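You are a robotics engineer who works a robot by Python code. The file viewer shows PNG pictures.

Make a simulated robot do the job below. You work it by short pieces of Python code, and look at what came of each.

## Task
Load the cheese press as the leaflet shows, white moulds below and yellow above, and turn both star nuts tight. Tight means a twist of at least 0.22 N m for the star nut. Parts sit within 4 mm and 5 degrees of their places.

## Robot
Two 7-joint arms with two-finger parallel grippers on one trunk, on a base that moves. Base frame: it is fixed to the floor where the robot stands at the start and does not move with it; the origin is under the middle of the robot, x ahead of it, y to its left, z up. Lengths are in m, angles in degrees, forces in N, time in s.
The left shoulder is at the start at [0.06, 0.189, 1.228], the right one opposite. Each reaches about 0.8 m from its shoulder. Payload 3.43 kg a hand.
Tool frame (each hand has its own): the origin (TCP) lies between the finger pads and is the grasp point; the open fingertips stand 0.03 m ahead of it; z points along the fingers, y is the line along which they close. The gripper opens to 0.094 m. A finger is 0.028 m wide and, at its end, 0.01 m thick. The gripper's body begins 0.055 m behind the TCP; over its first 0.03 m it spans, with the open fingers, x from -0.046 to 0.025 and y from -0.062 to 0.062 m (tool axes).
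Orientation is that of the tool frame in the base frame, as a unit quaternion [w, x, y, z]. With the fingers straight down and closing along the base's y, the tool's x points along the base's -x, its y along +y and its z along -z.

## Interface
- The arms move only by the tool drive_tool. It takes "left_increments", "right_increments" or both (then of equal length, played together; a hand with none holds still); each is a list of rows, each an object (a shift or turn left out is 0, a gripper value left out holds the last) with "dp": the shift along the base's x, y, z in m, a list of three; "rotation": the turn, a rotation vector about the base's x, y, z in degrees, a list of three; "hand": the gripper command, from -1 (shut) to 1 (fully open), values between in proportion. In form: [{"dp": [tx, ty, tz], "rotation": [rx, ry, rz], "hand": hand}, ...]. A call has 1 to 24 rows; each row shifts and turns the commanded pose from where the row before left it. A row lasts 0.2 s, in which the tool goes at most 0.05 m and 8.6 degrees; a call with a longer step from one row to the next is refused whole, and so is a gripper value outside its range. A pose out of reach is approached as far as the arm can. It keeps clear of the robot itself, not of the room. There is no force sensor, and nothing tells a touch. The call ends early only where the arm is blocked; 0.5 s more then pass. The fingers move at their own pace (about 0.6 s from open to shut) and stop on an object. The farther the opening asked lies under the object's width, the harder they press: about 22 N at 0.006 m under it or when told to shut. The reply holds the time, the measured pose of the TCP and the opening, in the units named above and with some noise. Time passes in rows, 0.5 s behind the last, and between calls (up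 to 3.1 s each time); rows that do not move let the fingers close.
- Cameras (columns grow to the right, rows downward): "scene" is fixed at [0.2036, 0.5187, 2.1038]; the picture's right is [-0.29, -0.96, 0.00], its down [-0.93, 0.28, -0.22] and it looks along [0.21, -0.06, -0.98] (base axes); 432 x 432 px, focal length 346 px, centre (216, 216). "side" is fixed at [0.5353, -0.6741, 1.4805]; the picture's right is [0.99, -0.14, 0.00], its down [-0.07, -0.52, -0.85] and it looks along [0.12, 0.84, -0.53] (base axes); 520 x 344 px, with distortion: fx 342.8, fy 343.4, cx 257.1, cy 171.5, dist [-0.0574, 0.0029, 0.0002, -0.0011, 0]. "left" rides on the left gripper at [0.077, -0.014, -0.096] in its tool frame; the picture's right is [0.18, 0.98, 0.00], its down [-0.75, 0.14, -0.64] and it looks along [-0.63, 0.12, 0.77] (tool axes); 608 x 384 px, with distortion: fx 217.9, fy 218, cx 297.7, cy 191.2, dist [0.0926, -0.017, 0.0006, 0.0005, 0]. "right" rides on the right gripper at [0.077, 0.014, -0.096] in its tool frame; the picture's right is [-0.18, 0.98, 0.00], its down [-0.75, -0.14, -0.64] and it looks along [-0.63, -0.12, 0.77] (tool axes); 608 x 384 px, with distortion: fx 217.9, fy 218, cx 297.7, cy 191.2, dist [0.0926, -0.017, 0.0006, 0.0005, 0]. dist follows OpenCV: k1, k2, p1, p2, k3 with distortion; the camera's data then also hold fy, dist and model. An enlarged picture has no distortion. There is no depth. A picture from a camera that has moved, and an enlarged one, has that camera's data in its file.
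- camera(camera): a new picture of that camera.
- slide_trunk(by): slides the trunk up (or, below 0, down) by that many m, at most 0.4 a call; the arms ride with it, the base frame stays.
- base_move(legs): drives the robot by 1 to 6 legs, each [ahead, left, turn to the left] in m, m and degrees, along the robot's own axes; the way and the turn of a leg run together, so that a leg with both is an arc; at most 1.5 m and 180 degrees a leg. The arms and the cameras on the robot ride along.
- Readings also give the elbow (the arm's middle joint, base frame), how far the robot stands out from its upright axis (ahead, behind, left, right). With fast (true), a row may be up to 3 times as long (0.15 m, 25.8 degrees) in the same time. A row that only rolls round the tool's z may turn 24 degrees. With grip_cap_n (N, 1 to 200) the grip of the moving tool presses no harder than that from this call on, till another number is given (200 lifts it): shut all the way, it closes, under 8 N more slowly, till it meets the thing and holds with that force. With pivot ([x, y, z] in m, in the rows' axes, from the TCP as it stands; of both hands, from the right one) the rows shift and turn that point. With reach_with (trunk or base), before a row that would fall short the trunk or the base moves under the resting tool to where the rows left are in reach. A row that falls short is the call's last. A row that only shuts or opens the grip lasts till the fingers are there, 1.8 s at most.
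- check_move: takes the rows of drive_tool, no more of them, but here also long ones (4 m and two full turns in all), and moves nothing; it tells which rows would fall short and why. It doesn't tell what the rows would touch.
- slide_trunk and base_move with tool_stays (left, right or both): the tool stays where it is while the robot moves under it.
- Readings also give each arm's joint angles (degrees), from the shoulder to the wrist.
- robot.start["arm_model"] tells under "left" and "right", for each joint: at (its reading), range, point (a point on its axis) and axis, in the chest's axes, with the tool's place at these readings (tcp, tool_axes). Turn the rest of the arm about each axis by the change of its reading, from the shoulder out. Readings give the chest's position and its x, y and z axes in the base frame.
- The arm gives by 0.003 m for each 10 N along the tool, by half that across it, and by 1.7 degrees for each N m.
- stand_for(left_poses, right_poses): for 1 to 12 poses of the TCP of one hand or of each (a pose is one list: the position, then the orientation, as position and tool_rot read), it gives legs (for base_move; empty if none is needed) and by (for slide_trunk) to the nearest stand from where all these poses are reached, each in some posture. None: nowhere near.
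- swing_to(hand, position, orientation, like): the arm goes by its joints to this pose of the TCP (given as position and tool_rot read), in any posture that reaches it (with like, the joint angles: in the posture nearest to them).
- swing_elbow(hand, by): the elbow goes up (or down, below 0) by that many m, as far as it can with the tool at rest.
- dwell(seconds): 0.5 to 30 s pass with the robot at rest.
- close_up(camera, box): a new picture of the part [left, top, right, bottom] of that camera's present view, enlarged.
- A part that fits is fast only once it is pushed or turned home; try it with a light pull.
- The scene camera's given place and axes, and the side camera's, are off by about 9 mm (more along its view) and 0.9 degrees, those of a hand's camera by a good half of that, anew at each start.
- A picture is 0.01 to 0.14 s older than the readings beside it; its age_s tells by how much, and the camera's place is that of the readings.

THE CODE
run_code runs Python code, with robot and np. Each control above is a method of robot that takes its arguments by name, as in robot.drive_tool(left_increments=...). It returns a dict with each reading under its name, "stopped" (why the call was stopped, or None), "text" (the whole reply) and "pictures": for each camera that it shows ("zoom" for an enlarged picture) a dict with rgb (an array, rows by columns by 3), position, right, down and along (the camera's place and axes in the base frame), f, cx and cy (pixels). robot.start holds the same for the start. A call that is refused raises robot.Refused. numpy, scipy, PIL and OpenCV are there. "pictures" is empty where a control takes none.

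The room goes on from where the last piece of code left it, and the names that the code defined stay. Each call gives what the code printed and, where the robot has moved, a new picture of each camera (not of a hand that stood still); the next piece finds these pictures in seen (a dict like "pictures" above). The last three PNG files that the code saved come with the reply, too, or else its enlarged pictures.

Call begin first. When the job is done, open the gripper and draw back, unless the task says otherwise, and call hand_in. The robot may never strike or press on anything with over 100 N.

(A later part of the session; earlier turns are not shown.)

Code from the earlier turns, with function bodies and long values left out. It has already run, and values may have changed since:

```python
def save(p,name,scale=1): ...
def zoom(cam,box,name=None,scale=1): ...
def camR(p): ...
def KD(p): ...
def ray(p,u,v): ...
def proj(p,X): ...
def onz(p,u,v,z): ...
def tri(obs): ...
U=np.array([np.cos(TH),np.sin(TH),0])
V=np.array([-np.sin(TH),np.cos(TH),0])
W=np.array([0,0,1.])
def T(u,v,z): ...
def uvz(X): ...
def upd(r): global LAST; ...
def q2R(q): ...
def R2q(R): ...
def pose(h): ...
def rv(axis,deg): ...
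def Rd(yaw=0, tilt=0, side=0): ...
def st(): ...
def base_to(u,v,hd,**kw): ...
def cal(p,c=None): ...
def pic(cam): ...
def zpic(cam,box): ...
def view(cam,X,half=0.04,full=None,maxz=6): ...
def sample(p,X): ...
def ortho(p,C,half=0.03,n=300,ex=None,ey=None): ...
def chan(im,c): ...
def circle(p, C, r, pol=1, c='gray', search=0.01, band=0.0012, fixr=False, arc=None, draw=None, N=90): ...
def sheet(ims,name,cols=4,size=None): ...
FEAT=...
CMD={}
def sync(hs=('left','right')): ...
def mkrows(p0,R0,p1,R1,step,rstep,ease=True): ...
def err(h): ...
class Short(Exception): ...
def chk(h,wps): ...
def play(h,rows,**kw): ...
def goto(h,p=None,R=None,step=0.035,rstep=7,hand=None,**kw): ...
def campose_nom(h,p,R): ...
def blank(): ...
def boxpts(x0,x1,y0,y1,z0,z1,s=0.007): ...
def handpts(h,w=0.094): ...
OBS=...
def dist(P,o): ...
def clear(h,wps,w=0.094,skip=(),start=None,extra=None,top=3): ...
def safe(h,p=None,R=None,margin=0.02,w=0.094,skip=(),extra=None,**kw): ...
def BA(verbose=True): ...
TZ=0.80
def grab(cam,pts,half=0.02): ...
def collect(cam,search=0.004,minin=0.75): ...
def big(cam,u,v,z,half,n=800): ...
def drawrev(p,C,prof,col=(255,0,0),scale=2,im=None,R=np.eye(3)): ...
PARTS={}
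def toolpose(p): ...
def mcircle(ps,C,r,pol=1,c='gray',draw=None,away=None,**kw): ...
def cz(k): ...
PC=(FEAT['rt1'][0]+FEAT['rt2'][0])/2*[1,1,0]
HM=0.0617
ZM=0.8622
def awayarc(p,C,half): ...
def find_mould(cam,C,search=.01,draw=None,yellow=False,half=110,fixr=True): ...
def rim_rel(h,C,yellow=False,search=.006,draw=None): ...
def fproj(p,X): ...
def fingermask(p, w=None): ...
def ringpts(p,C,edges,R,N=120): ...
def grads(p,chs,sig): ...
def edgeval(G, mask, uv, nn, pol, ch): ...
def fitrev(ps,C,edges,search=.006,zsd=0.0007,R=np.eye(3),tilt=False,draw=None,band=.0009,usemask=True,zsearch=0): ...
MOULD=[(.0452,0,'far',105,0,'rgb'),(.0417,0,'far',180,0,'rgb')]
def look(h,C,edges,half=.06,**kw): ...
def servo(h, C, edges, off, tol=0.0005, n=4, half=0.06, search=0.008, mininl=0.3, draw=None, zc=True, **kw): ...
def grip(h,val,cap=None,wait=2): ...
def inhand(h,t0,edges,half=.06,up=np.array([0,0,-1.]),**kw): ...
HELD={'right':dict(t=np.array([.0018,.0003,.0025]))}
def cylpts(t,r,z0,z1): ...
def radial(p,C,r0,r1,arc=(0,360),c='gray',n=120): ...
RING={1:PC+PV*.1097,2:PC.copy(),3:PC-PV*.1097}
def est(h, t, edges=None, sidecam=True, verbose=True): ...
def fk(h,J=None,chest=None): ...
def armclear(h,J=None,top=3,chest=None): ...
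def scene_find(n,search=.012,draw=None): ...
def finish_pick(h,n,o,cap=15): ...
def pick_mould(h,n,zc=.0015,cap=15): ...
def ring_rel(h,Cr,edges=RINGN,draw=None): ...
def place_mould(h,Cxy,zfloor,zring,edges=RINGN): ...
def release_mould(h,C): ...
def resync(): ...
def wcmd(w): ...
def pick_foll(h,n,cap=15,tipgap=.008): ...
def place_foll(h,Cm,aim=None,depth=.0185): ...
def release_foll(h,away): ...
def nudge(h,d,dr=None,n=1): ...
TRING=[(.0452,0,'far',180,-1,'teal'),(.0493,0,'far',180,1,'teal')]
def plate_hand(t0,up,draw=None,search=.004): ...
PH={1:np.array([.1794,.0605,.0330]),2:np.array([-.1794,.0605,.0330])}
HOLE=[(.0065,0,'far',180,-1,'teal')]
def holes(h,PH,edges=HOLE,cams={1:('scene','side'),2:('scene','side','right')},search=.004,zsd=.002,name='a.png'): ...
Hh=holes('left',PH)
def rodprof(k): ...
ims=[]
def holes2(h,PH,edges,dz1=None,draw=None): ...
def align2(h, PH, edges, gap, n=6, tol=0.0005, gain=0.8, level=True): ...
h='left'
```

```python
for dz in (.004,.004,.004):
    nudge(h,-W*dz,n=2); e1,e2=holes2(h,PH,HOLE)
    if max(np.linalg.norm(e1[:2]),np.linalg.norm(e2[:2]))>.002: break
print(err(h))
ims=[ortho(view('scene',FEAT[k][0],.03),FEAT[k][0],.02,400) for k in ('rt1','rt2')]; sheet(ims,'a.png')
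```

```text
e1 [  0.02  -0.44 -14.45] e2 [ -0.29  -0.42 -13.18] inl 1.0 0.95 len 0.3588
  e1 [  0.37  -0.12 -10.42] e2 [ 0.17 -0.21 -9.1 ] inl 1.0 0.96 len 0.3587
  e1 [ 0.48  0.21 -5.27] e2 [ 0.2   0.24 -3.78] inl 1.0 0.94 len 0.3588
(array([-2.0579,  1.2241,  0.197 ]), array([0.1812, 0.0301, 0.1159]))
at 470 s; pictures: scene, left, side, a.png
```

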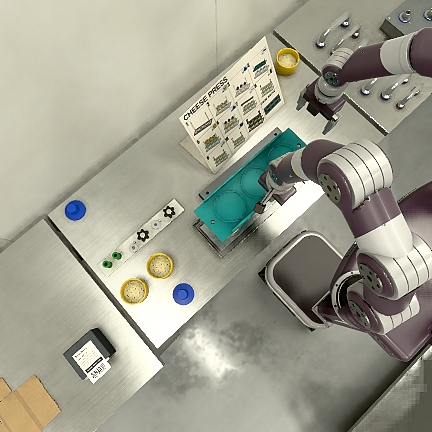

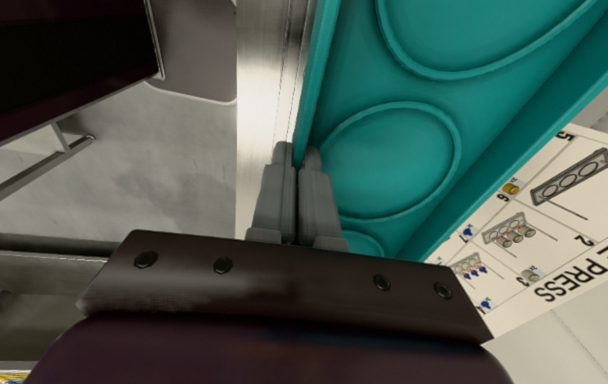

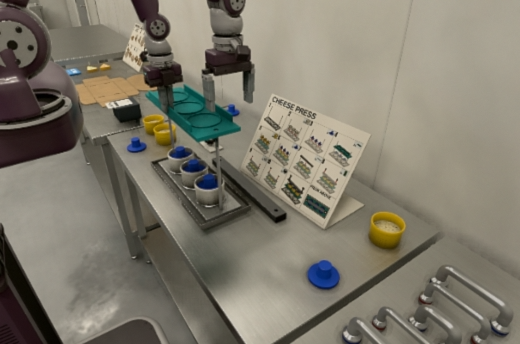

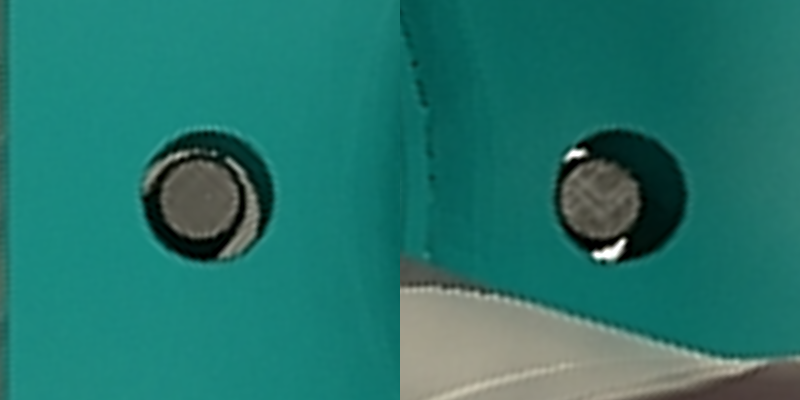

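```python
def holes3(h,PH,edges,minin=.3):
    X2=est(h,PH[2],verbose=False); X1=est(h,PH[1],verbose=False)
    o2=fitrev([view(c,X2,.015) for c in ('scene','side')],X2,edges,search=.003,zsd=.002,zsearch=.002)
    X1=np.r_[X1[:2],o2['C'][2]+(X1-X2)[2]]
    o1=fitrev(view('scene',X1,.015),X1,edges,search=.003,zsd=1e-5)
    e1=FEAT['rt1'][0]-o1['C']; e2=FEAT['rt2'][0]-o2['C']; ok=min(o1['inl'],o2['inl'])>minin and abs(np.linalg.norm(o1['C']-o2['C'])-.3588)<.0007
    print('  z',round(o2['C'][2],4),'e1',(uvz(e1)*1000).round(1)[:2],'e2',(uvz(e2)*1000).round(1)[:2],'inl',round(o1['inl'],2),round(o2['inl'],2),ok,'err',err(h)[0].round(1),err(h)[1].round(2))
    return e1,e2,ok,(X1+X2)[2]/2
def slide_down(h,PH,edges,ztop,step=.015):
    corr=np.zeros(3)
    for i in range(30):
        z=(est(h,PH[1],verbose=False)+est(h,PH[2],verbose=False))[2]/2
        if z-ztop<.0015: break
        nudge(h,corr-W*min(step,z-ztop),n=3)
        e1,e2,ok,z=holes3(h,PH,edges); corr=(e1+e2)/2*[.4,.4,0] if ok else np.zeros(3)
        if err(h)[0][2]>4 or np.abs(err(h)[1]).max()>1.2: print('resisting'); break
slide_down(h,PH,HOLE,.927)
o=plate_hand(HELD[h]['t'],HELD[h]['up']); print(o['t'],o['up'],o['inl']); print(armclear(h))
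save(view('side',PC+W*.92,.14),'a.png',2)
```

```text
z 1.0785 e1 [-0.8  0.3] e2 [-0.9  0.3] inl 0.87 0.67 True err [-1.4  0.5  0.4] [0.18 0.03 0.12]
  z 1.0634 e1 [0.6 0.1] e2 [0.  0.1] inl 0.75 0.56 True err [-1.5  1.2  0.1] [0.18 0.03 0.12]
  z 1.0472 e1 [ 0.5 -0.4] e2 [ 0.1 -0.6] inl 0.73 0.45 True err [-1.4  0.4 -0.4] [0.18 0.03 0.12]
  z 1.0347 e1 [ 0.7 -0.2] e2 [1.7 2.9] inl 0.69 0.47 False err [-0.4  1.1  0.9] [0.18 0.03 0.12]
  z 1.0175 e1 [-0.4 -0.2] e2 [-1.2 -1.5] inl 0.6 0.41 False err [-1.   1.4  1.7] [0.18 0.03 0.12]
  z 1.0051 e1 [0.4 0.5] e2 [0.4 2.7] inl 0.61 0.4 False err [-1.8 -0.9  0.2] [0.18 0.03 0.21]
  z 0.9909 e1 [0.6 0.3] e2 [1.8 3.8] inl 0.51 0.43 False err [-2.2 -0.3  1.7] [0.18 0.03 0.12]
  z 0.973 e1 [-0.7 -0.5] e2 [-1.  -0.9] inl 0.47 0.39 True err [-0.6  1.6  1.2] [0.18 0.03 0.12]
  z 0.9565 e1 [ 0.6 -0.3] e2 [-0.9 -2.3] inl 0.61 0.43 False err [-1.7  0.8 -0.7] [0.18 0.03 0.21]
  z 0.9438 e1 [ 0.7 -0.7] e2 [ 0.7 -0.1] inl 0.62 0.43 True err [-2.7  1.1  1. ] [0.18 0.03 0.12]
  z 0.9282 e1 [1.3 0.9] e2 [1.1 1.6] inl 0.55 0.4 True err [-3.7 -1.  -0.3] [0.18 0.03 0.21]
  z 0.9262 e1 [ 0.5 -0.3] e2 [0.1 0.2] inl 0.57 0.4 True err [-1.7  0.6  0.2] [0.44 0.05 0.06]
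[0.0001 0.0605 0.0302] [ 0.011   0.0039 -0.9999] 0.5791666666666667
[('rod2', 0.158), ('rod1', 0.163), ('k2', 0.219)]
at 483 s; pictures: scene, left, side, a.png
```

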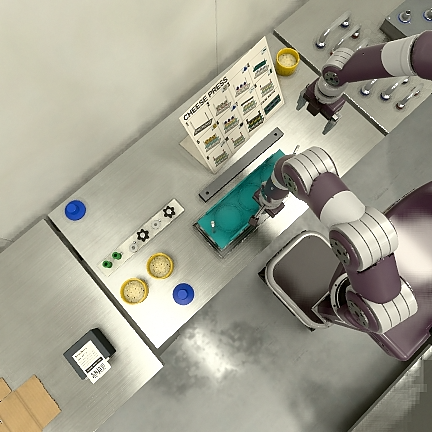

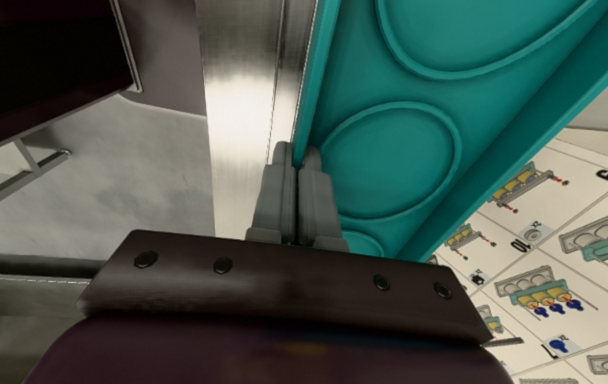

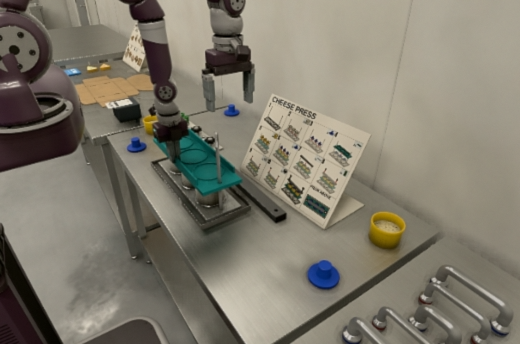

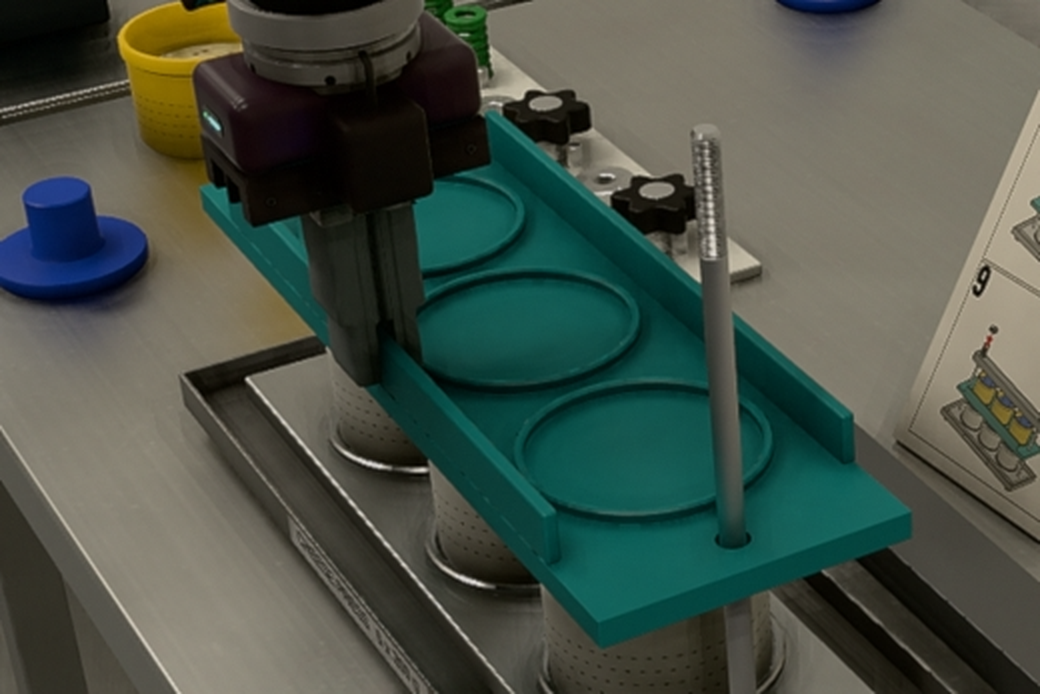

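```python
zs=[]
for i in range(6):
    nudge(h,-W*.0015); e1,e2,ok,z=holes3(h,PH,HOLE); zs.append(-e2[2]+FEAT['rt2'][0][2])
    o=plate_hand(HELD[h]['t'],HELD[h]['up']); print('   ',round(z,4),o['t'],o['up'])
    if o['t'][2]<.0297 or z<.9195: break
```

```text
z 0.9241 e1 [ 0.3 -0.3] e2 [-0.4 -1.2] inl 0.53 0.39 False err [-1.8  1.   0.1] [0.44 0.05 0.06]
    0.9254 [0.0001 0.0604 0.03  ] [ 0.0095  0.0053 -0.9999]
  z 0.9212 e1 [-0.6  0.3] e2 [-1.4 -1.3] inl 0.54 0.37 False err [-0.8  1.1 -0.8] [0.44 0.05 0.06]
    0.9229 [0.0001 0.0605 0.0302] [ 0.0115  0.0042 -0.9999]
  z 0.9196 e1 [-0.5 -0.1] e2 [-1.2 -2.8] inl 0.6 0.41 False err [-2.8  1.7  0.9] [0.18 0.03 0.12]
    0.9218 [0.0001 0.0605 0.0302] [ 0.0114  0.0042 -0.9999]
  z 0.9229 e1 [ 0.2 -0.7] e2 [1.3 2.6] inl 0.56 0.38 False err [-2.1  0.9  1.1] [ 0.24 -0.07  0.12]
    0.9229 [0.0001 0.0606 0.0302] [ 0.0121  0.0031 -0.9999]
  z 0.9222 e1 [-0.1 -0.2] e2 [0.7 2. ] inl 0.58 0.39 False err [-1.7  1.7  0.5] [ 0.17 -0.38  0.12]
    0.9219 [0.0001 0.0605 0.03  ] [ 0.0136  0.0021 -0.9999]
  z 0.9198 e1 [-0.2  0. ] e2 [-0.8 -1.2] inl 0.55 0.4 False err [-1.8  1.6  1.8] [ 0.17 -0.38  0.12]
    0.9207 [0.0001 0.0605 0.0299] [ 0.0106  0.0003 -0.9999]
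at 485 s; pictures: scene, left, side, 1581_zoom.png, 1583_zoom.png, 1585_zoom.png
```

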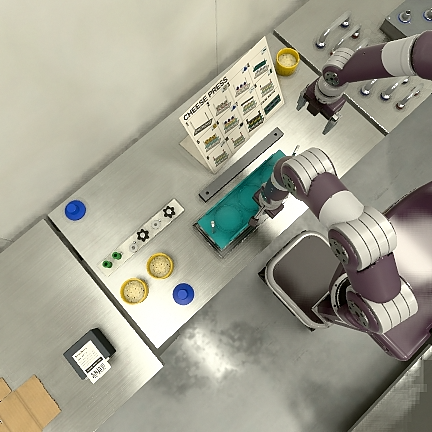

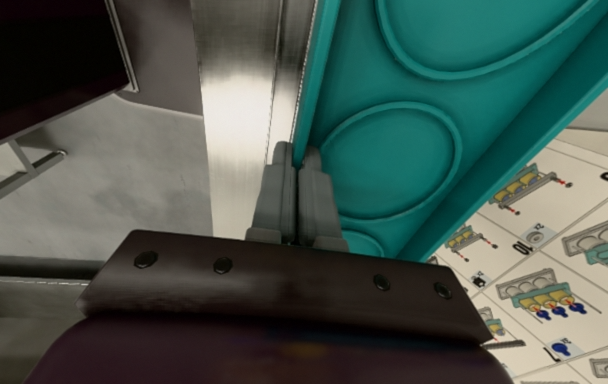

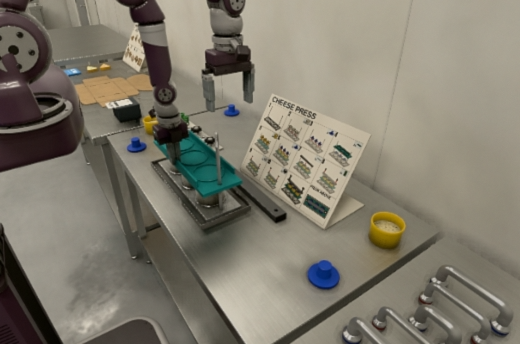

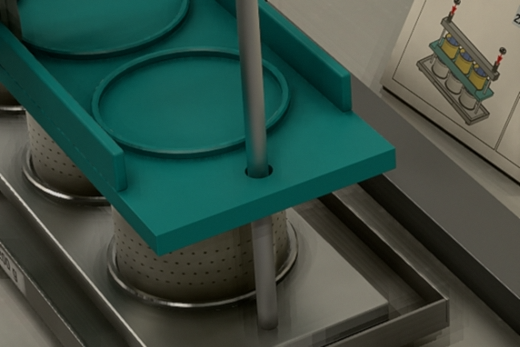

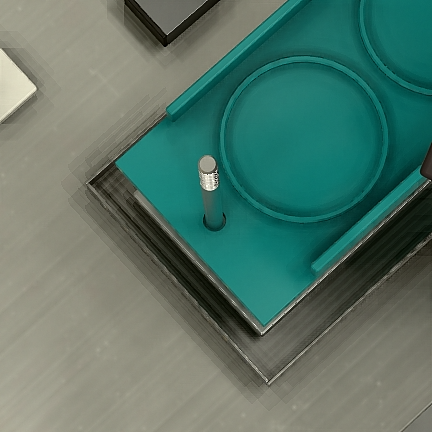

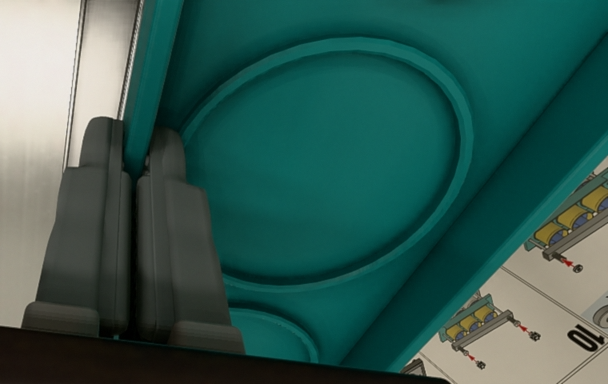

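```python
nudge(h,W*.0007)
print(grip(h,wcmd(.009)))
nudge(h,W*.006,n=3); print(grip(h,wcmd(.02))); nudge(h,W*.04,n=4)
OBS['teal']=('box',(.505,-.113,.908),(.633,.287,.943))
safe(h,T(.50,.087,1.17),margin=.005,w=.02)
safe(h,T(.42,.40,1.17),Rd(0),w=.02,hand=1)
safe('right',T(.40,-.30,1.2),Rd(0))
TR={}; dr=[]
for k in (1,2,3):
    C=RING[k]+W*.9238; o=fitrev([view(c,C,.055) for c in ('scene','side')],C,TRING,search=.003,zsd=.003,tilt=True,draw=dr,zsearch=.002); TR[k]=o['C']; print(k,(uvz(o['C']-RING[k])*1000).round(1),o['tilt'],round(o['inl'],2))
sheet(dr,'a.png',2,size=520)
```

```text
0.0091
0.0181
1 [  0.1  -0.3 926.1] [-0.5435  0.6898] 0.47
2 [  0.2  -0.3 925.2] [0.1815 0.4537] 0.44
3 [  0.1  -0.2 925.4] [-0.1148  0.3195] 0.58
at 500 s; pictures: scene, right, left, side, a.png
```

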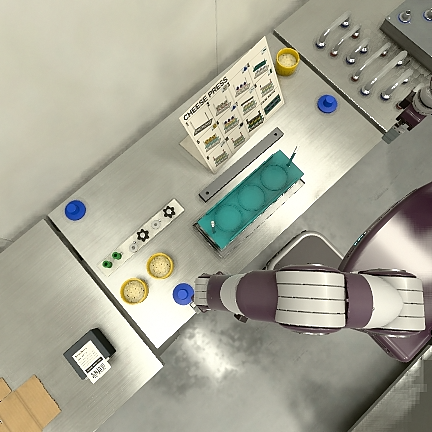

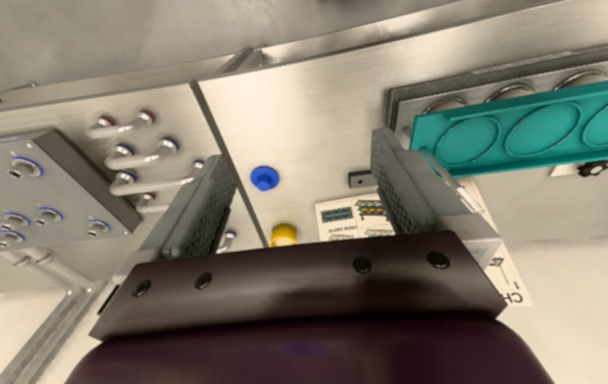

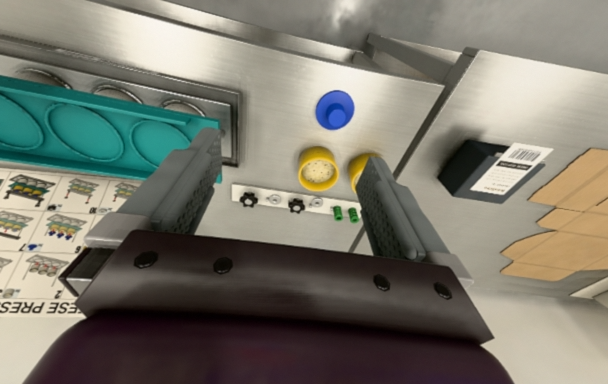

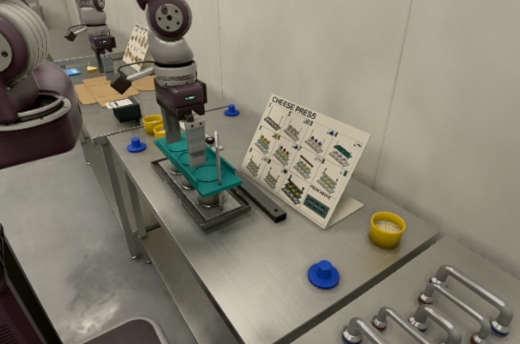

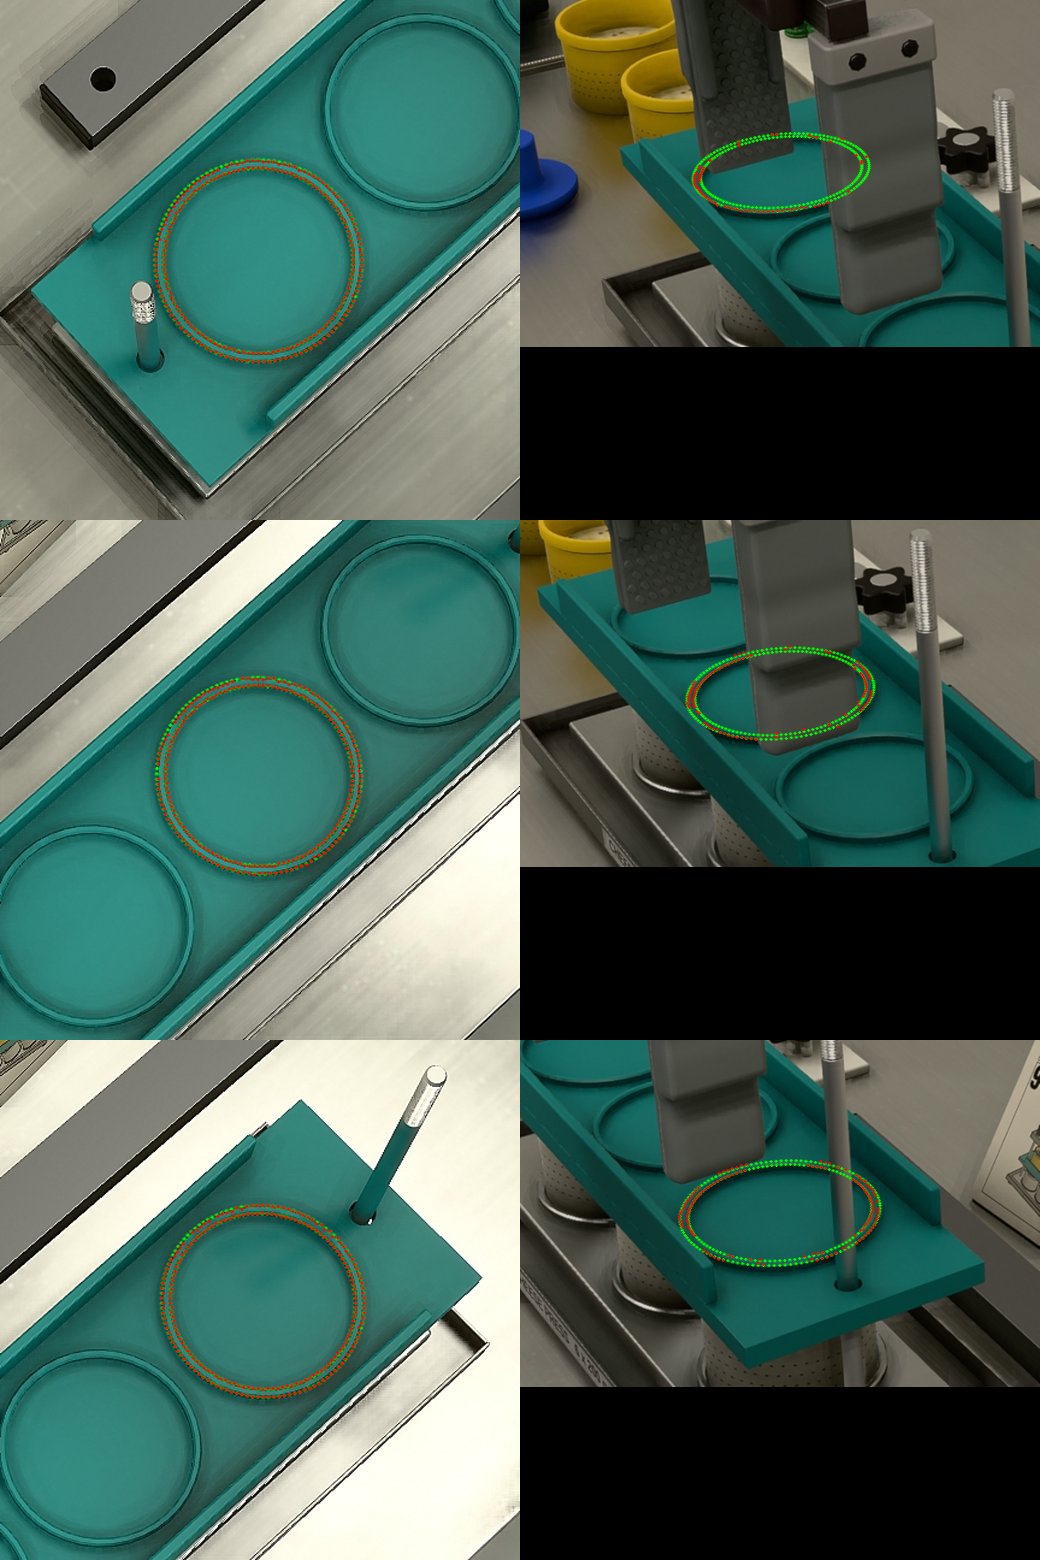

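```python
ZP=.9222; ZR2=.9252
safe('right',T(.38,-.30,1.25),Rd(0)); safe('left',T(.42,.36,1.22),Rd(0))
base_to(.135,.17,0); upd(robot.slide_trunk(by=-.04)); resync(); st()
h='left'
for n in ('y1','y2'):
    o=scene_find(n); print(n,uvz(o['C']),uvz(PARTS[n]),o['inl'])
n='y2'
for y in (0,-45,-90,45): print(y,clear(h,[(PARTS[n]+W*.003,Rd(y))],start=(PARTS[n]+W*.05,Rd(y)),top=4))
safe(h,PARTS[n]+W*.25,Rd(-70)); safe(h,PARTS[n]+W*.12); safe(h,PARTS[n]+W*.055,step=.02,margin=.015)
pick_mould(h,n); st()
```

```text
left uvz [0.4377 0.5655 1.1803] z [-0.002  0.    -1.   ] y [0.001 1.    0.   ] w 0.0935 J [39.6, 8.3, 31.6, 110.5, -0.1, 29.6, -39.7]
right uvz [ 0.4005 -0.0947  1.2108] z [ 0.  0. -1.] y [-0.005  1.     0.   ] w 0.0936 J [22.1, -12.8, 35.3, 128.4, 0.1, 29.0, -22.4]
base uv [0.1374 0.1745] hd 0.1 chest z 1.3466 out [0.358, 0.263, 0.452, 0.333] t 506.5
y1 [0.6118 0.6116 0.8622] [0.6104 0.6102 0.8622] 0.5947368421052631
y2 [0.617  0.4866 0.8622] [0.6157 0.4857 0.8622] 0.5947368421052631
0 [('y2', 0.0015), ('y1', 0.0163), ('table', 0.0352), ('f1', 0.0839)]
-45 [('y2', 0.0015), ('table', 0.0352), ('y1', 0.0353), ('f1', 0.051)]
-90 [('y2', 0.0015), ('table', 0.0352), ('f1', 0.0386), ('rack', 0.0501)]
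45 [('y2', 0.0015), ('y1', 0.0306), ('table', 0.0352), ('f1', 0.0473)]
  servo [  0.95   0.35 -19.16] inl 0.51 at [0.6158 0.4854 0.8635]
  servo [ 0.37 -0.1   0.23] inl 0.5 at [0.6156 0.4857 0.863 ]
0 [-0.77  0.02 24.56] 0.36 [0.616  0.4855 0.8629] [0.7 2.2 0.1]
1 [-1.11 -0.6  13.58] 0.47 [0.6155 0.4849 0.8624] [0.7 2.6 0. ]
2 [-0.21 -0.3   2.86] 0.43 [0.6153 0.4858 0.8618] [-1.3  1.7  0.1]
width 0.0904
in hand [-0.0003 -0.0013  0.0028] [-0.0005 -0.0013  0.003 ] 0.43 [ 0.0097 -0.0093 -0.9999] [ 0.0014 -0.0068 -1.    ] 0.0904
left uvz [0.6147 0.4877 0.8948] z [-0.003 -0.003 -1.   ] y [ 0.939  0.344 -0.004] w 0.0904 J [16.3, 71.8, 27.2, 58.8, 0.2, 22.3, -86.4]
right uvz [ 0.3999 -0.0947  1.2104] z [ 0.  0. -1.] y [-0.005  1.     0.   ] w 0.0936 J [22.3, -12.9, 35.4, 128.6, 0.2, 28.9, -22.5]
base uv [0.1374 0.1746] hd 0.1 chest z 1.348 out [0.542, 0.263, 0.406, 0.333] t 519.8
at 520 s; pictures: scene, right, left, side, a.png
```

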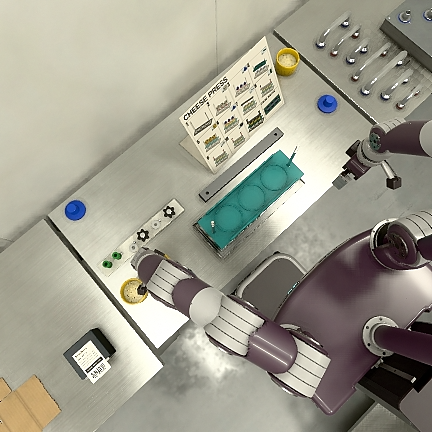

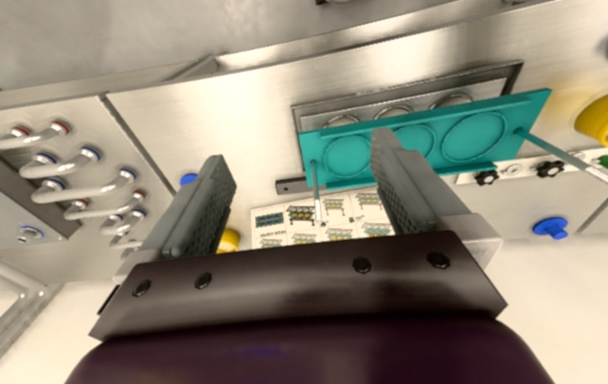

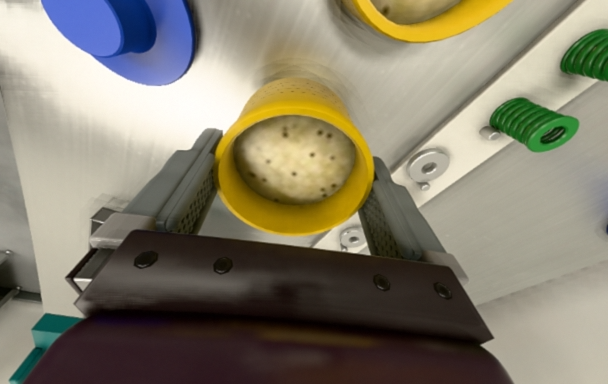

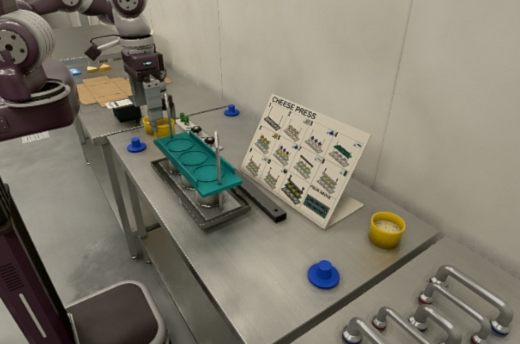

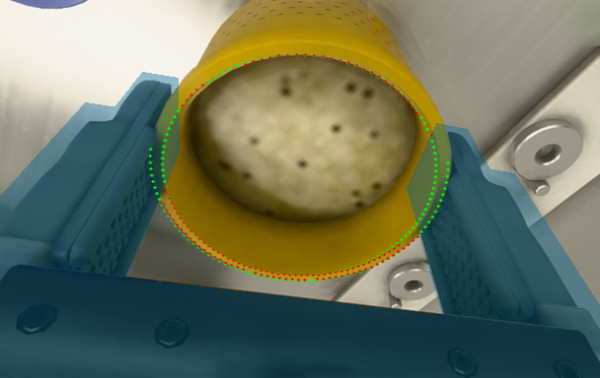

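```python
TRINGN=[(.0493,0,'near',62,1,'teal'),(.0452,0,'near',55,-1,'teal')]
TRXY={k:RING[k]+U*.0001-V*.0002 for k in (1,2,3)}
ex=HELD[h]['ex']
safe(h,CMD[h][0]*[1,1,0]+W*1.19,extra=ex,margin=.01)
safe(h,RING[2]+W*1.19,Rd(-90),extra=ex)
safe(h,RING[2]+W*1.025,extra=ex,margin=.012); print(armclear(h))
d=place_mould(h,TRXY[2],ZP,ZR2,TRINGN)
if abs(d[2])<.002:
    release_mould(h,RING[2]+W*(ZP+HM)); OBS['u2']=('cyl',RING[2],.0455,ZP,ZP+HM)
```

```text
[('rod2', 0.185), ('rod1', 0.186), ('teal', 0.249)]
  ring [0.568  0.0852 0.9252] 0.96 d [  0.53  -1.29 -39.44]
  ring [0.5686 0.0854 0.9252] 0.69 d [-0.02 -0.79 -9.08]
  ring [0.5697 0.0844 0.9252] 0.7 d [-0.04 -0.65 -8.63]
  ring [0.5688 0.085  0.9252] 0.66 d [ 0.1  -0.73 -2.72]
  ring [0.567  0.0858 0.9252] 0.58 d [-0.36 -0.19  0.81]
err [-0.9  3.2 -1.2]
after release [ 0.0003 -0.0006  0.0031] [0.5703 0.086  0.9838]
risen [0.5674 0.0854 0.9838] [-0.0629 -0.0209] want [0.5688 0.0871 0.9839]
at 533 s; pictures: scene, left, side, a.png
```

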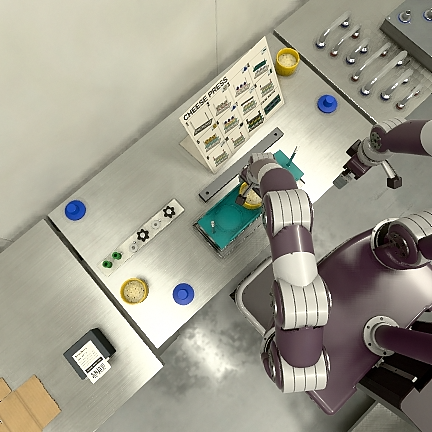

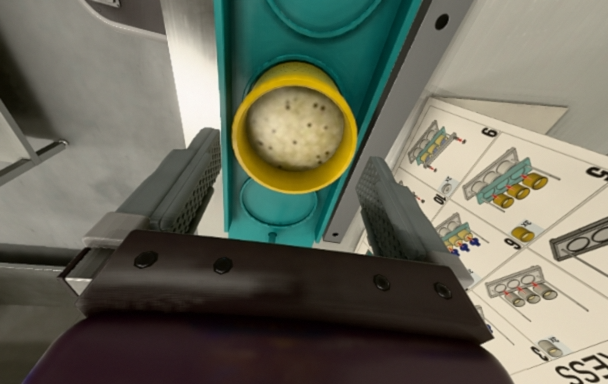

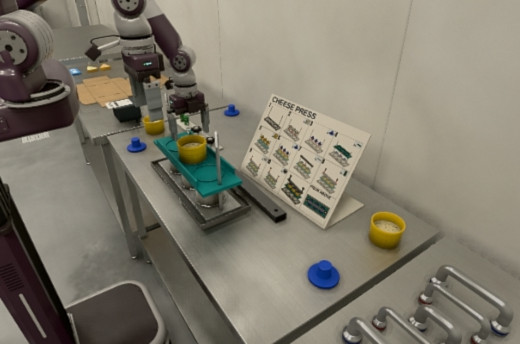

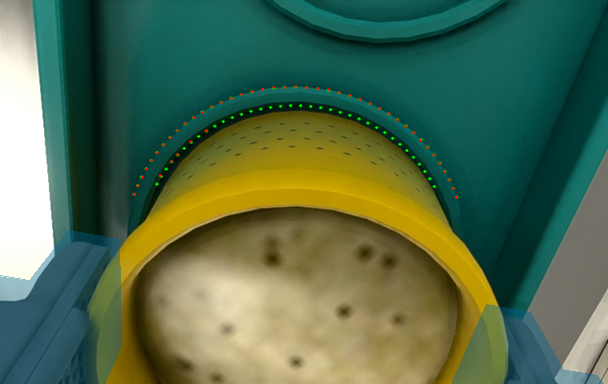

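```python
safe(h,CMD[h][0]*[1,1,0]+W*1.17,margin=.005)
n='y1'
safe(h,T(.55,.55,1.17),Rd(0))
C=RING[2]+W*(ZP+HM); o=fitrev(view('scene',C,.06),C,MOULD,search=.004,zsd=1e-5); print('u2',(uvz(o['C']-C)*1000).round(1),o['inl'])
safe(h,PARTS[n]+W*.12); safe(h,PARTS[n]+W*.055,step=.02,margin=.015)
pick_mould(h,n); ex=HELD[h]['ex']
safe(h,CMD[h][0]*[1,1,0]+W*1.19,extra=ex,margin=.01)
safe(h,RING[1]-V*.01+W*1.19,Rd(90),extra=ex)
safe(h,RING[1]-V*.003+W*1.07,extra=ex,margin=.012,step=.02); safe(h,RING[1]+W*1.025,extra=ex,margin=.012,step=.02); print(armclear(h))
d=place_mould(h,TRXY[1],ZP,ZR2,TRINGN)
if abs(d[2])<.002:
    release_mould(h,RING[1]+W*(ZP+HM)); OBS['u1']=('cyl',RING[1],.0455,ZP,ZP+HM)
```

```text
u2 [ 0.6 -0.1  0. ] 0.5578947368421052
  servo [  0.27   1.1  -19.49] inl 0.62 at [0.6109 0.6109 0.8624]
  servo [ 1.29 -0.65  0.01] inl 0.5 at [0.6116 0.6119 0.864 ]
  servo [ 0.04 -0.18  0.04] inl 0.5 at [0.6112 0.6122 0.8637]
0 [ 1.23 -0.44 21.72] 0.56 [0.6106 0.6097 0.8638] [ 0.3  3.3 -1.1]
1 [ 0.84 -0.89 11.59] 0.46 [0.6092 0.611  0.8637] [-0.   0.7  0.8]
2 [ 0.26 -0.55  1.35] 0.43 [0.611  0.6113 0.8632] [-0.7  1.3 -1.3]
width 0.0926
in hand [ 0.0002 -0.0004  0.001 ] [ 0.0007 -0.0008 -0.    ] 0.45 [-0.0105  0.0032 -0.9999] [-0.0011 -0.0015 -1.    ] 0.0926
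[('rod1', 0.118), ('u2', 0.217), ('teal', 0.249)]
  ring [0.5681 0.1967 0.9252] 1.0 d [  0.57  -2.46 -42.7 ]
  ring [0.5674 0.196  0.9252] 0.79 d [ 0.31 -0.2  -9.72]
  ring [0.5675 0.1959 0.9252] 0.68 d [ 0.19  0.59 -2.66]
  ring [0.5699 0.1955 0.9252] 0.39 d [ 1.06 -0.79 -0.29]
err [-0.4  3.   3.2]
after release [ 0.0014 -0.0027 -0.0022] [0.572  0.1955 0.9844]
risen [0.5682 0.1971 0.9837] [-0.0246 -0.56  ] want [0.5689 0.1968 0.9839]
at 566 s; pictures: scene, left, side, a.png
```

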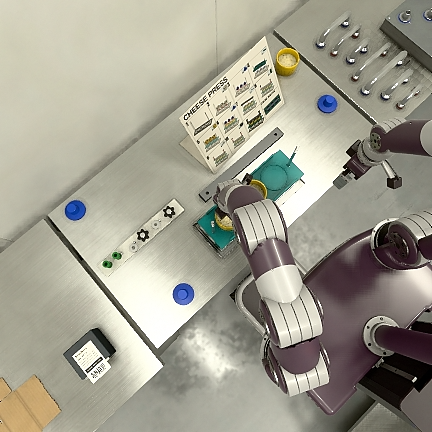

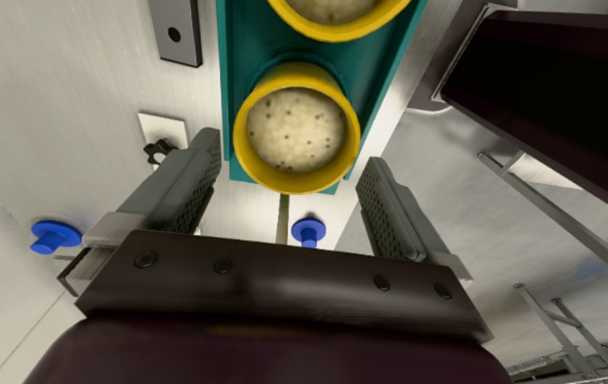

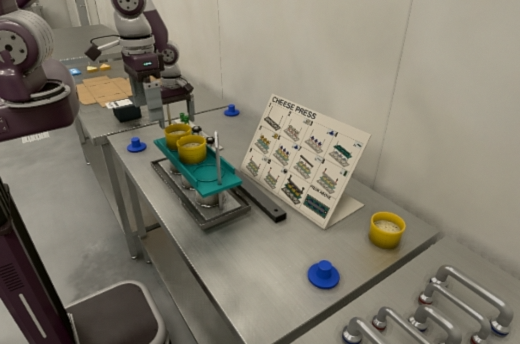

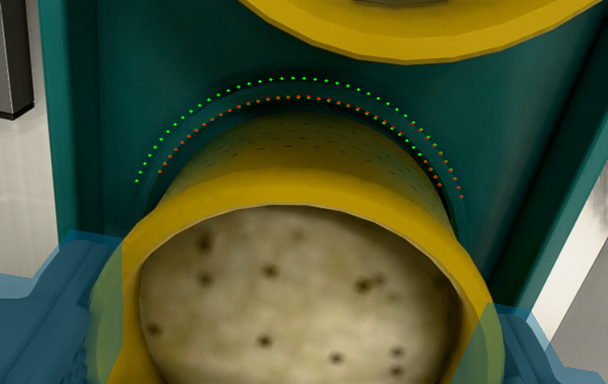

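```python
safe(h,CMD[h][0]-V*.01+W*.05,margin=.005); safe(h,CMD[h][0]*[1,1,0]+W*1.22,margin=.005)
safe(h,T(.44,.33,1.25),Rd(0)); safe('right',T(.42,-.10,1.25),Rd(0))
base_to(.09,-.25,0)
for k in (1,2):
    C=RING[k]+W*(ZP+HM); o=fitrev(view('scene',C,.06),C,MOULD,search=.004,zsd=1e-5); print('u',k,(uvz(o['C']-C)*1000).round(1),o['inl'])
for n in ('y3','f4'):
    o=scene_find(n); print(n,uvz(o['C']),uvz(PARTS[n]),o['inl'])
base_to(.09,-.25,90); base_to(.19,-.38,90); upd(robot.slide_trunk(by=-.07)); resync(); st(); blank()
```

```text
u 1 [0.7 0.3 0. ] 0.6052631578947368
u 2 [ 0.1 -0.1  0. ] 0.6157894736842106
y3 [ 0.901  -0.4374  0.8622] [ 0.9    -0.4353  0.8622] 0.5052631578947369
f4 [ 0.6629 -0.4404  0.81  ] [ 0.6629 -0.4404  0.81  ] 0.6186440677966102
left uvz [ 0.0338 -0.072   1.1824] z [-0.001 -0.003 -1.   ] y [-1.    -0.004  0.001] w 0.0942 J [-7.7, -11.6, 31.4, 122.4, -0.2, 38.0, 7.9]
right uvz [ 0.4641 -0.0925  1.1817] z [-0.002 -0.001 -1.   ] y [-1.    -0.01   0.002] w 0.0936 J [21.1, -13.0, 31.6, 124.2, 0.1, 37.2, -21.3]
base uv [ 0.1929 -0.3731] hd 90.2 chest z 1.2864 out [0.353, 0.261, 0.266, 0.337] t 586.5
at 586 s; pictures: scene, right, left, side, a.png
```

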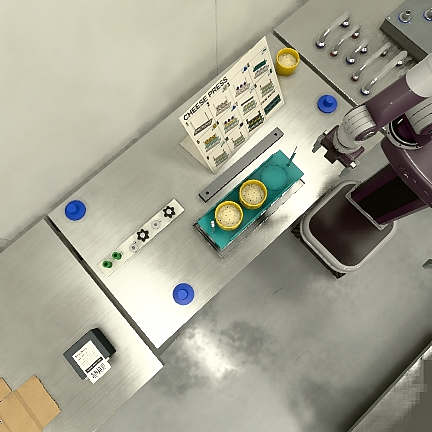

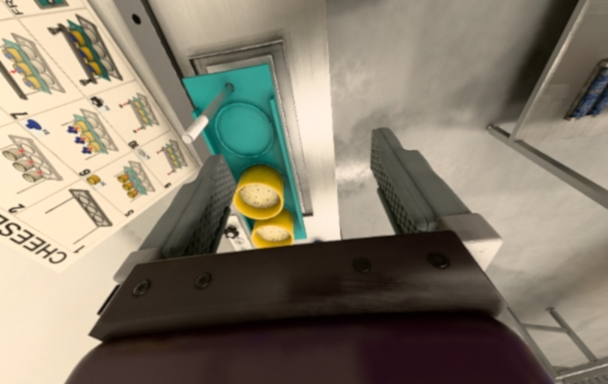

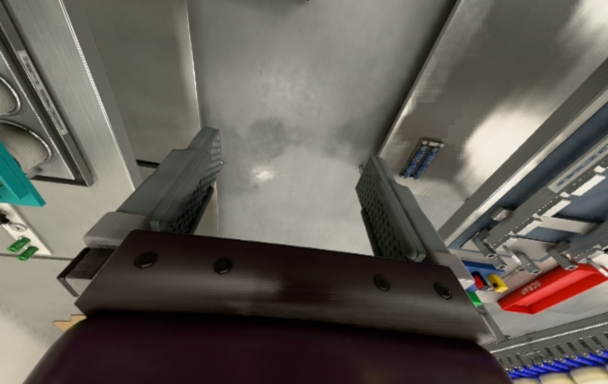

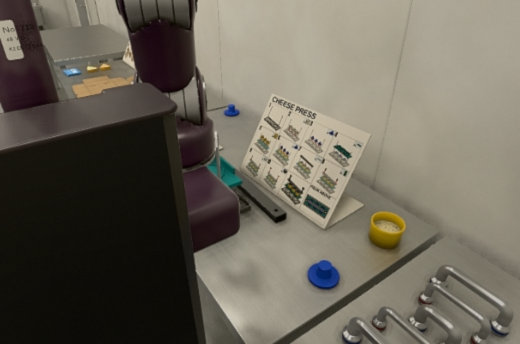

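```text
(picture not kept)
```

```python
h='right'; n='y3'; PARTS[n]=T(.901,-.4374,ZM); OBS[n]=('cyl',PARTS[n]*[1,1,0],.0455,TZ,ZM)
print(chk(h,[(T(.62,-.25,1.17),Rd(45)),(T(.78,-.43,1.05),Rd(0)),(PARTS[n]+W*.12,Rd(0)),(PARTS[n]+W*.0,Rd(0))])['text'])
safe(h,T(.62,-.25,1.17),Rd(45)); safe(h,T(.76,-.44,1.06),Rd(0)); print(armclear(h))
safe(h,PARTS[n]+W*.11); print(armclear(h)); safe(h,PARTS[n]+W*.055,step=.02,margin=.015); print(armclear(h))
pick_mould(h,n); st()
```

```text
every row is in reach
[('leaf', 0.256), ('wall', 0.27), ('rod2', 0.282)]
[('wall', 0.128), ('leaf', 0.134), ('y3', 0.272)]
[('leaf', 0.106), ('wall', 0.128), ('y3', 0.217)]
  servo [  1.49  -1.99 -17.81] inl 0.43 at [ 0.9019 -0.4381  0.8615]
  servo [-0.  -0.5  0.6] inl 0.46 at [ 0.9007 -0.4384  0.863 ]
0 [-0.05  0.04 23.42] 0.47 [ 0.9007 -0.4398  0.8639] [-0.5  0.4 -2.2]
1 [ 0.29 -0.57 12.06] 0.43 [ 0.901  -0.439   0.8635] [-0.8  1.7 -3.5]
2 [0.99 0.6  1.55] 0.37 [ 0.9008 -0.4385  0.8625] [-0.2  1.1 -3. ]
width 0.0904
in hand [0.0008 0.     0.0016] [ 0.001  -0.0002  0.0015] 0.37 [ 0.     -0.0077 -1.    ] [ 0.     -0.0003 -1.    ] 0.0907
left uvz [ 0.0352 -0.0737  1.1822] z [-0.002 -0.001 -1.   ] y [-1.    -0.004  0.002] w 0.0942 J [-7.5, -14.5, 35.6, 119.8, -0.1, 39.4, 7.6]
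right uvz [ 0.9032 -0.4391  0.8943] z [-0.003  0.003 -1.   ] y [0.001 1.    0.003] w 0.0907 J [103.5, 83.0, 10.0, 40.2, 0.1, 46.7, -13.3]
base uv [ 0.1929 -0.3731] hd 90.2 chest z 1.2841 out [0.351, 0.261, 0.266, 0.76] t 602.2
at 602 s; pictures: scene, right, side, a.png
```

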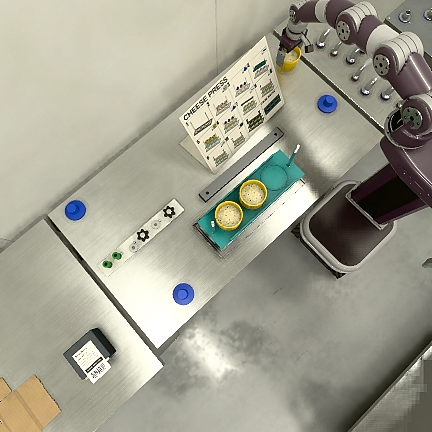

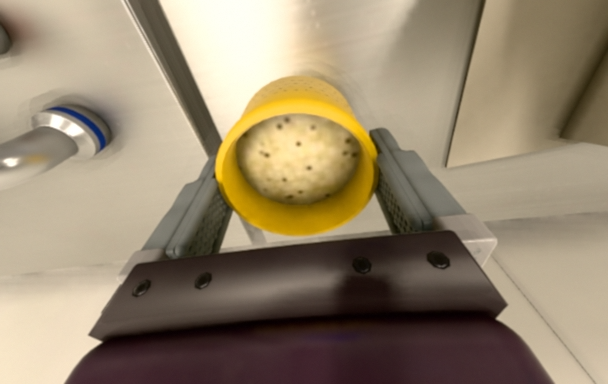

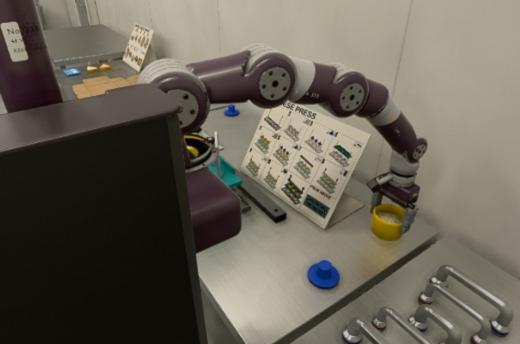

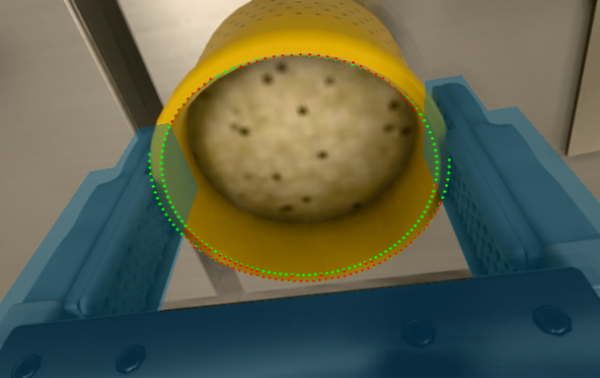

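```python
ex=HELD[h]['ex']
safe(h,T(.88,-.44,.96),extra=ex,margin=.01); safe(h,T(.72,-.40,1.12),extra=ex,margin=.01)
upd(robot.slide_trunk(by=.07)); resync()
safe(h,T(.65,-.15,1.19),Rd(-45),extra=ex)
safe(h,RING[3]+V*.01+W*1.19,Rd(-90),extra=ex); st()
safe(h,RING[3]+V*.003+W*1.07,extra=ex,margin=.012,step=.02); print(armclear(h)); safe(h,RING[3]+W*1.025,extra=ex,margin=.012,step=.02); print(armclear(h))
d=place_mould(h,TRXY[3],ZP,ZR2,TRINGN); print(armclear(h))
if abs(d[2])<.002:
    release_mould(h,RING[3]+W*(ZP+HM)); OBS['u3']=('cyl',RING[3],.0455,ZP,ZP+HM)
```

```text
left uvz [ 0.0344 -0.0726  1.251 ] z [-0.002 -0.004 -1.   ] y [-1.    -0.004  0.002] w 0.0942 J [-7.7, -14.1, 34.7, 120.2, -0.2, 39.4, 7.9]
right uvz [ 0.5683 -0.0126  1.1898] z [-0.003 -0.002 -1.   ] y [ 1.     0.004 -0.003] w 0.0907 J [32.3, 16.5, 25.6, 104.0, 0.2, 33.9, 147.6]
base uv [ 0.1929 -0.3731] hd 90.2 chest z 1.3548 out [0.467, 0.261, 0.266, 0.441] t 612.3
[('rod2', 0.158), ('u2', 0.258), ('teal', 0.293)]
[('rod2', 0.116), ('u2', 0.215), ('teal', 0.248)]
  ring [ 0.5692 -0.0217  0.9252] 0.97 d [  1.65  -0.37 -38.99]
  ring [ 0.568  -0.0221  0.9252] 0.84 d [ -0.8   -0.74 -11.61]
  ring [ 0.5694 -0.0222  0.9252] 0.82 d [  0.89  -0.15 -10.5 ]
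  ring [ 0.57   -0.0232  0.9252] 0.84 d [  0.01   0.22 -10.51]
  ring [ 0.5687 -0.0222  0.9252] 0.82 d [ 0.11 -0.12 -3.89]
  ring [ 0.5687 -0.0219  0.9252] 0.52 d [ 0.41 -0.01  2.12]
err [-1.7 -0.2  0.2]
[('rod2', 0.08), ('u2', 0.176), ('teal', 0.207)]
at 620 s; pictures: scene, right, left, side, a.png
```

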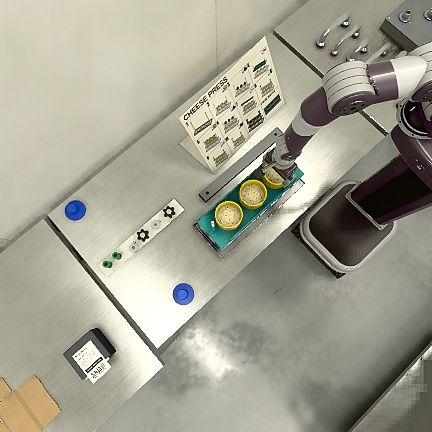

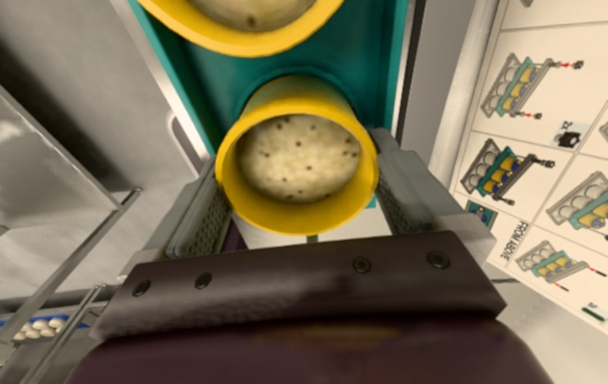

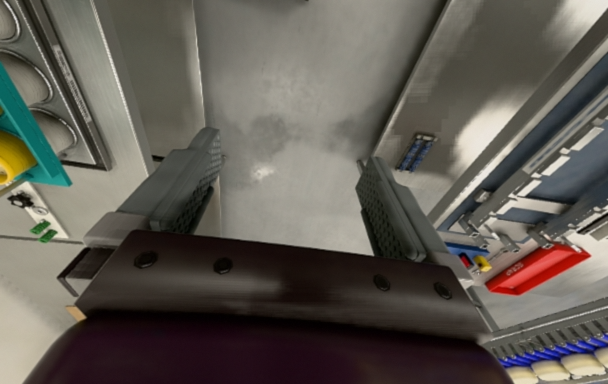

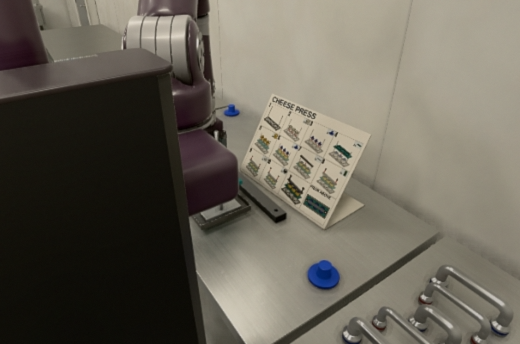

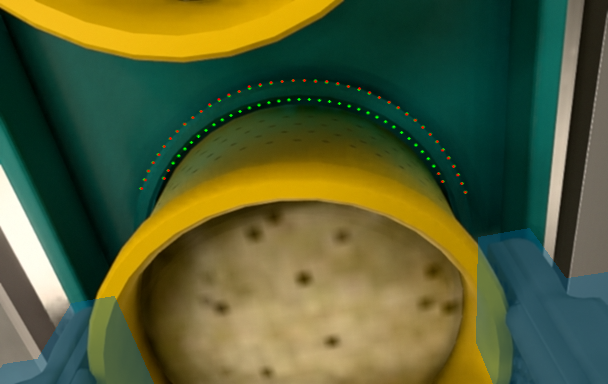

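```python
o=inhand(h,HELD[h]['t'],MOULD,search=.003,zsd=.002); print(o['t'],HELD[h]['t'])
release_mould(h,RING[3]+W*(ZP+HM)); OBS['u3']=('cyl',RING[3],.0455,ZP,ZP+HM)
safe(h,CMD[h][0]+V*.01+W*.05,margin=.005); safe(h,CMD[h][0]*[1,1,0]+W*1.17,margin=.005)
safe(h,T(.68,-.30,1.15),Rd(0),hand=wcmd(.056))
UC={}
for k in (1,2,3):
    C=RING[k]+W*(ZP+HM); o=fitrev(view('scene',C,.06),C,MOULD,search=.004,zsd=1e-5); UC[k]=o['C']; print('u',k,(uvz(o['C']-C)*1000).round(1),o['inl'])
C=UC[1]-W*.028; o=fitrev([view(c,C,.06) for c in ['scene','right']],C,[(.0413,0,'far',45,0,'rgb')],search=.001,zsd=.01,zsearch=.004); print('curd',uvz(o['C']-UC[1])*1000,o['inl'])
n='f4'
safe(h,PARTS[n]+W*.2,Rd(20),w=.056); safe(h,PARTS[n]+W*.09,w=.056,margin=.015); print(armclear(h))
upd(robot.dwell(seconds=1.5))
pick_foll(h,n); st()
```

```text
[0.0011 0.0002 0.0008] [ 0.0009 -0.0001  0.0015]
after release [ 0.0022  0.003  -0.0015] [ 0.5709 -0.0207  0.9847]
risen [ 0.5712 -0.0205  0.9836] [-0.1705 -0.0287] want [ 0.5687 -0.0226  0.9839]
u 1 [0.6 0.3 0. ] 0.631578947368421
u 2 [ 0.2 -0.1  0. ] 0.6263157894736842
u 3 [ 1. -0.  0.] 0.5842105263157895
Traceback (most recent call last):
  File "code77", line 9, in <module>
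    C=UC[1]-W*.028; o=fitrev([view(c,C,.06) for c in ['scene','right']],C,[(.0413,0,'far',45,0,'rgb')],search=.001,zsd=.01,zsearch=.004); print('curd',uvz(o['C']-UC[1])*1000,o['inl'])
                      ~~~~~~^^^^^^^^^^^^^^^^^^^^^^^^^^^^^^^^^^^^^^^^^^^^^^^^^^^^^^^^^^^^^^^^^^^^^^^^^^^^^^^^^^^^^^^^^^^^^^^^^^^^^^^^^^^^
  File "code28", line 44, in fitrev
    P,Nn,pol,ch=ringpts(p,C,edges,R); sc=p['f']/((C-p['position'])@p['along'])
                ~~~~~~~^^^^^^^^^^^^^
  File "code28", line 19, in ringpts
    dv=R.T@(np.array(C)-p['position']); a0=np.arctan2(dv[1],dv[0])
                        ~^^^^^^^^^^^^
TypeError: 'NoneType' object is not subscriptable
at 628 s; pictures: scene, right, side, 1844_zoom.png, 1846_zoom.png, 1848_zoom.png
```

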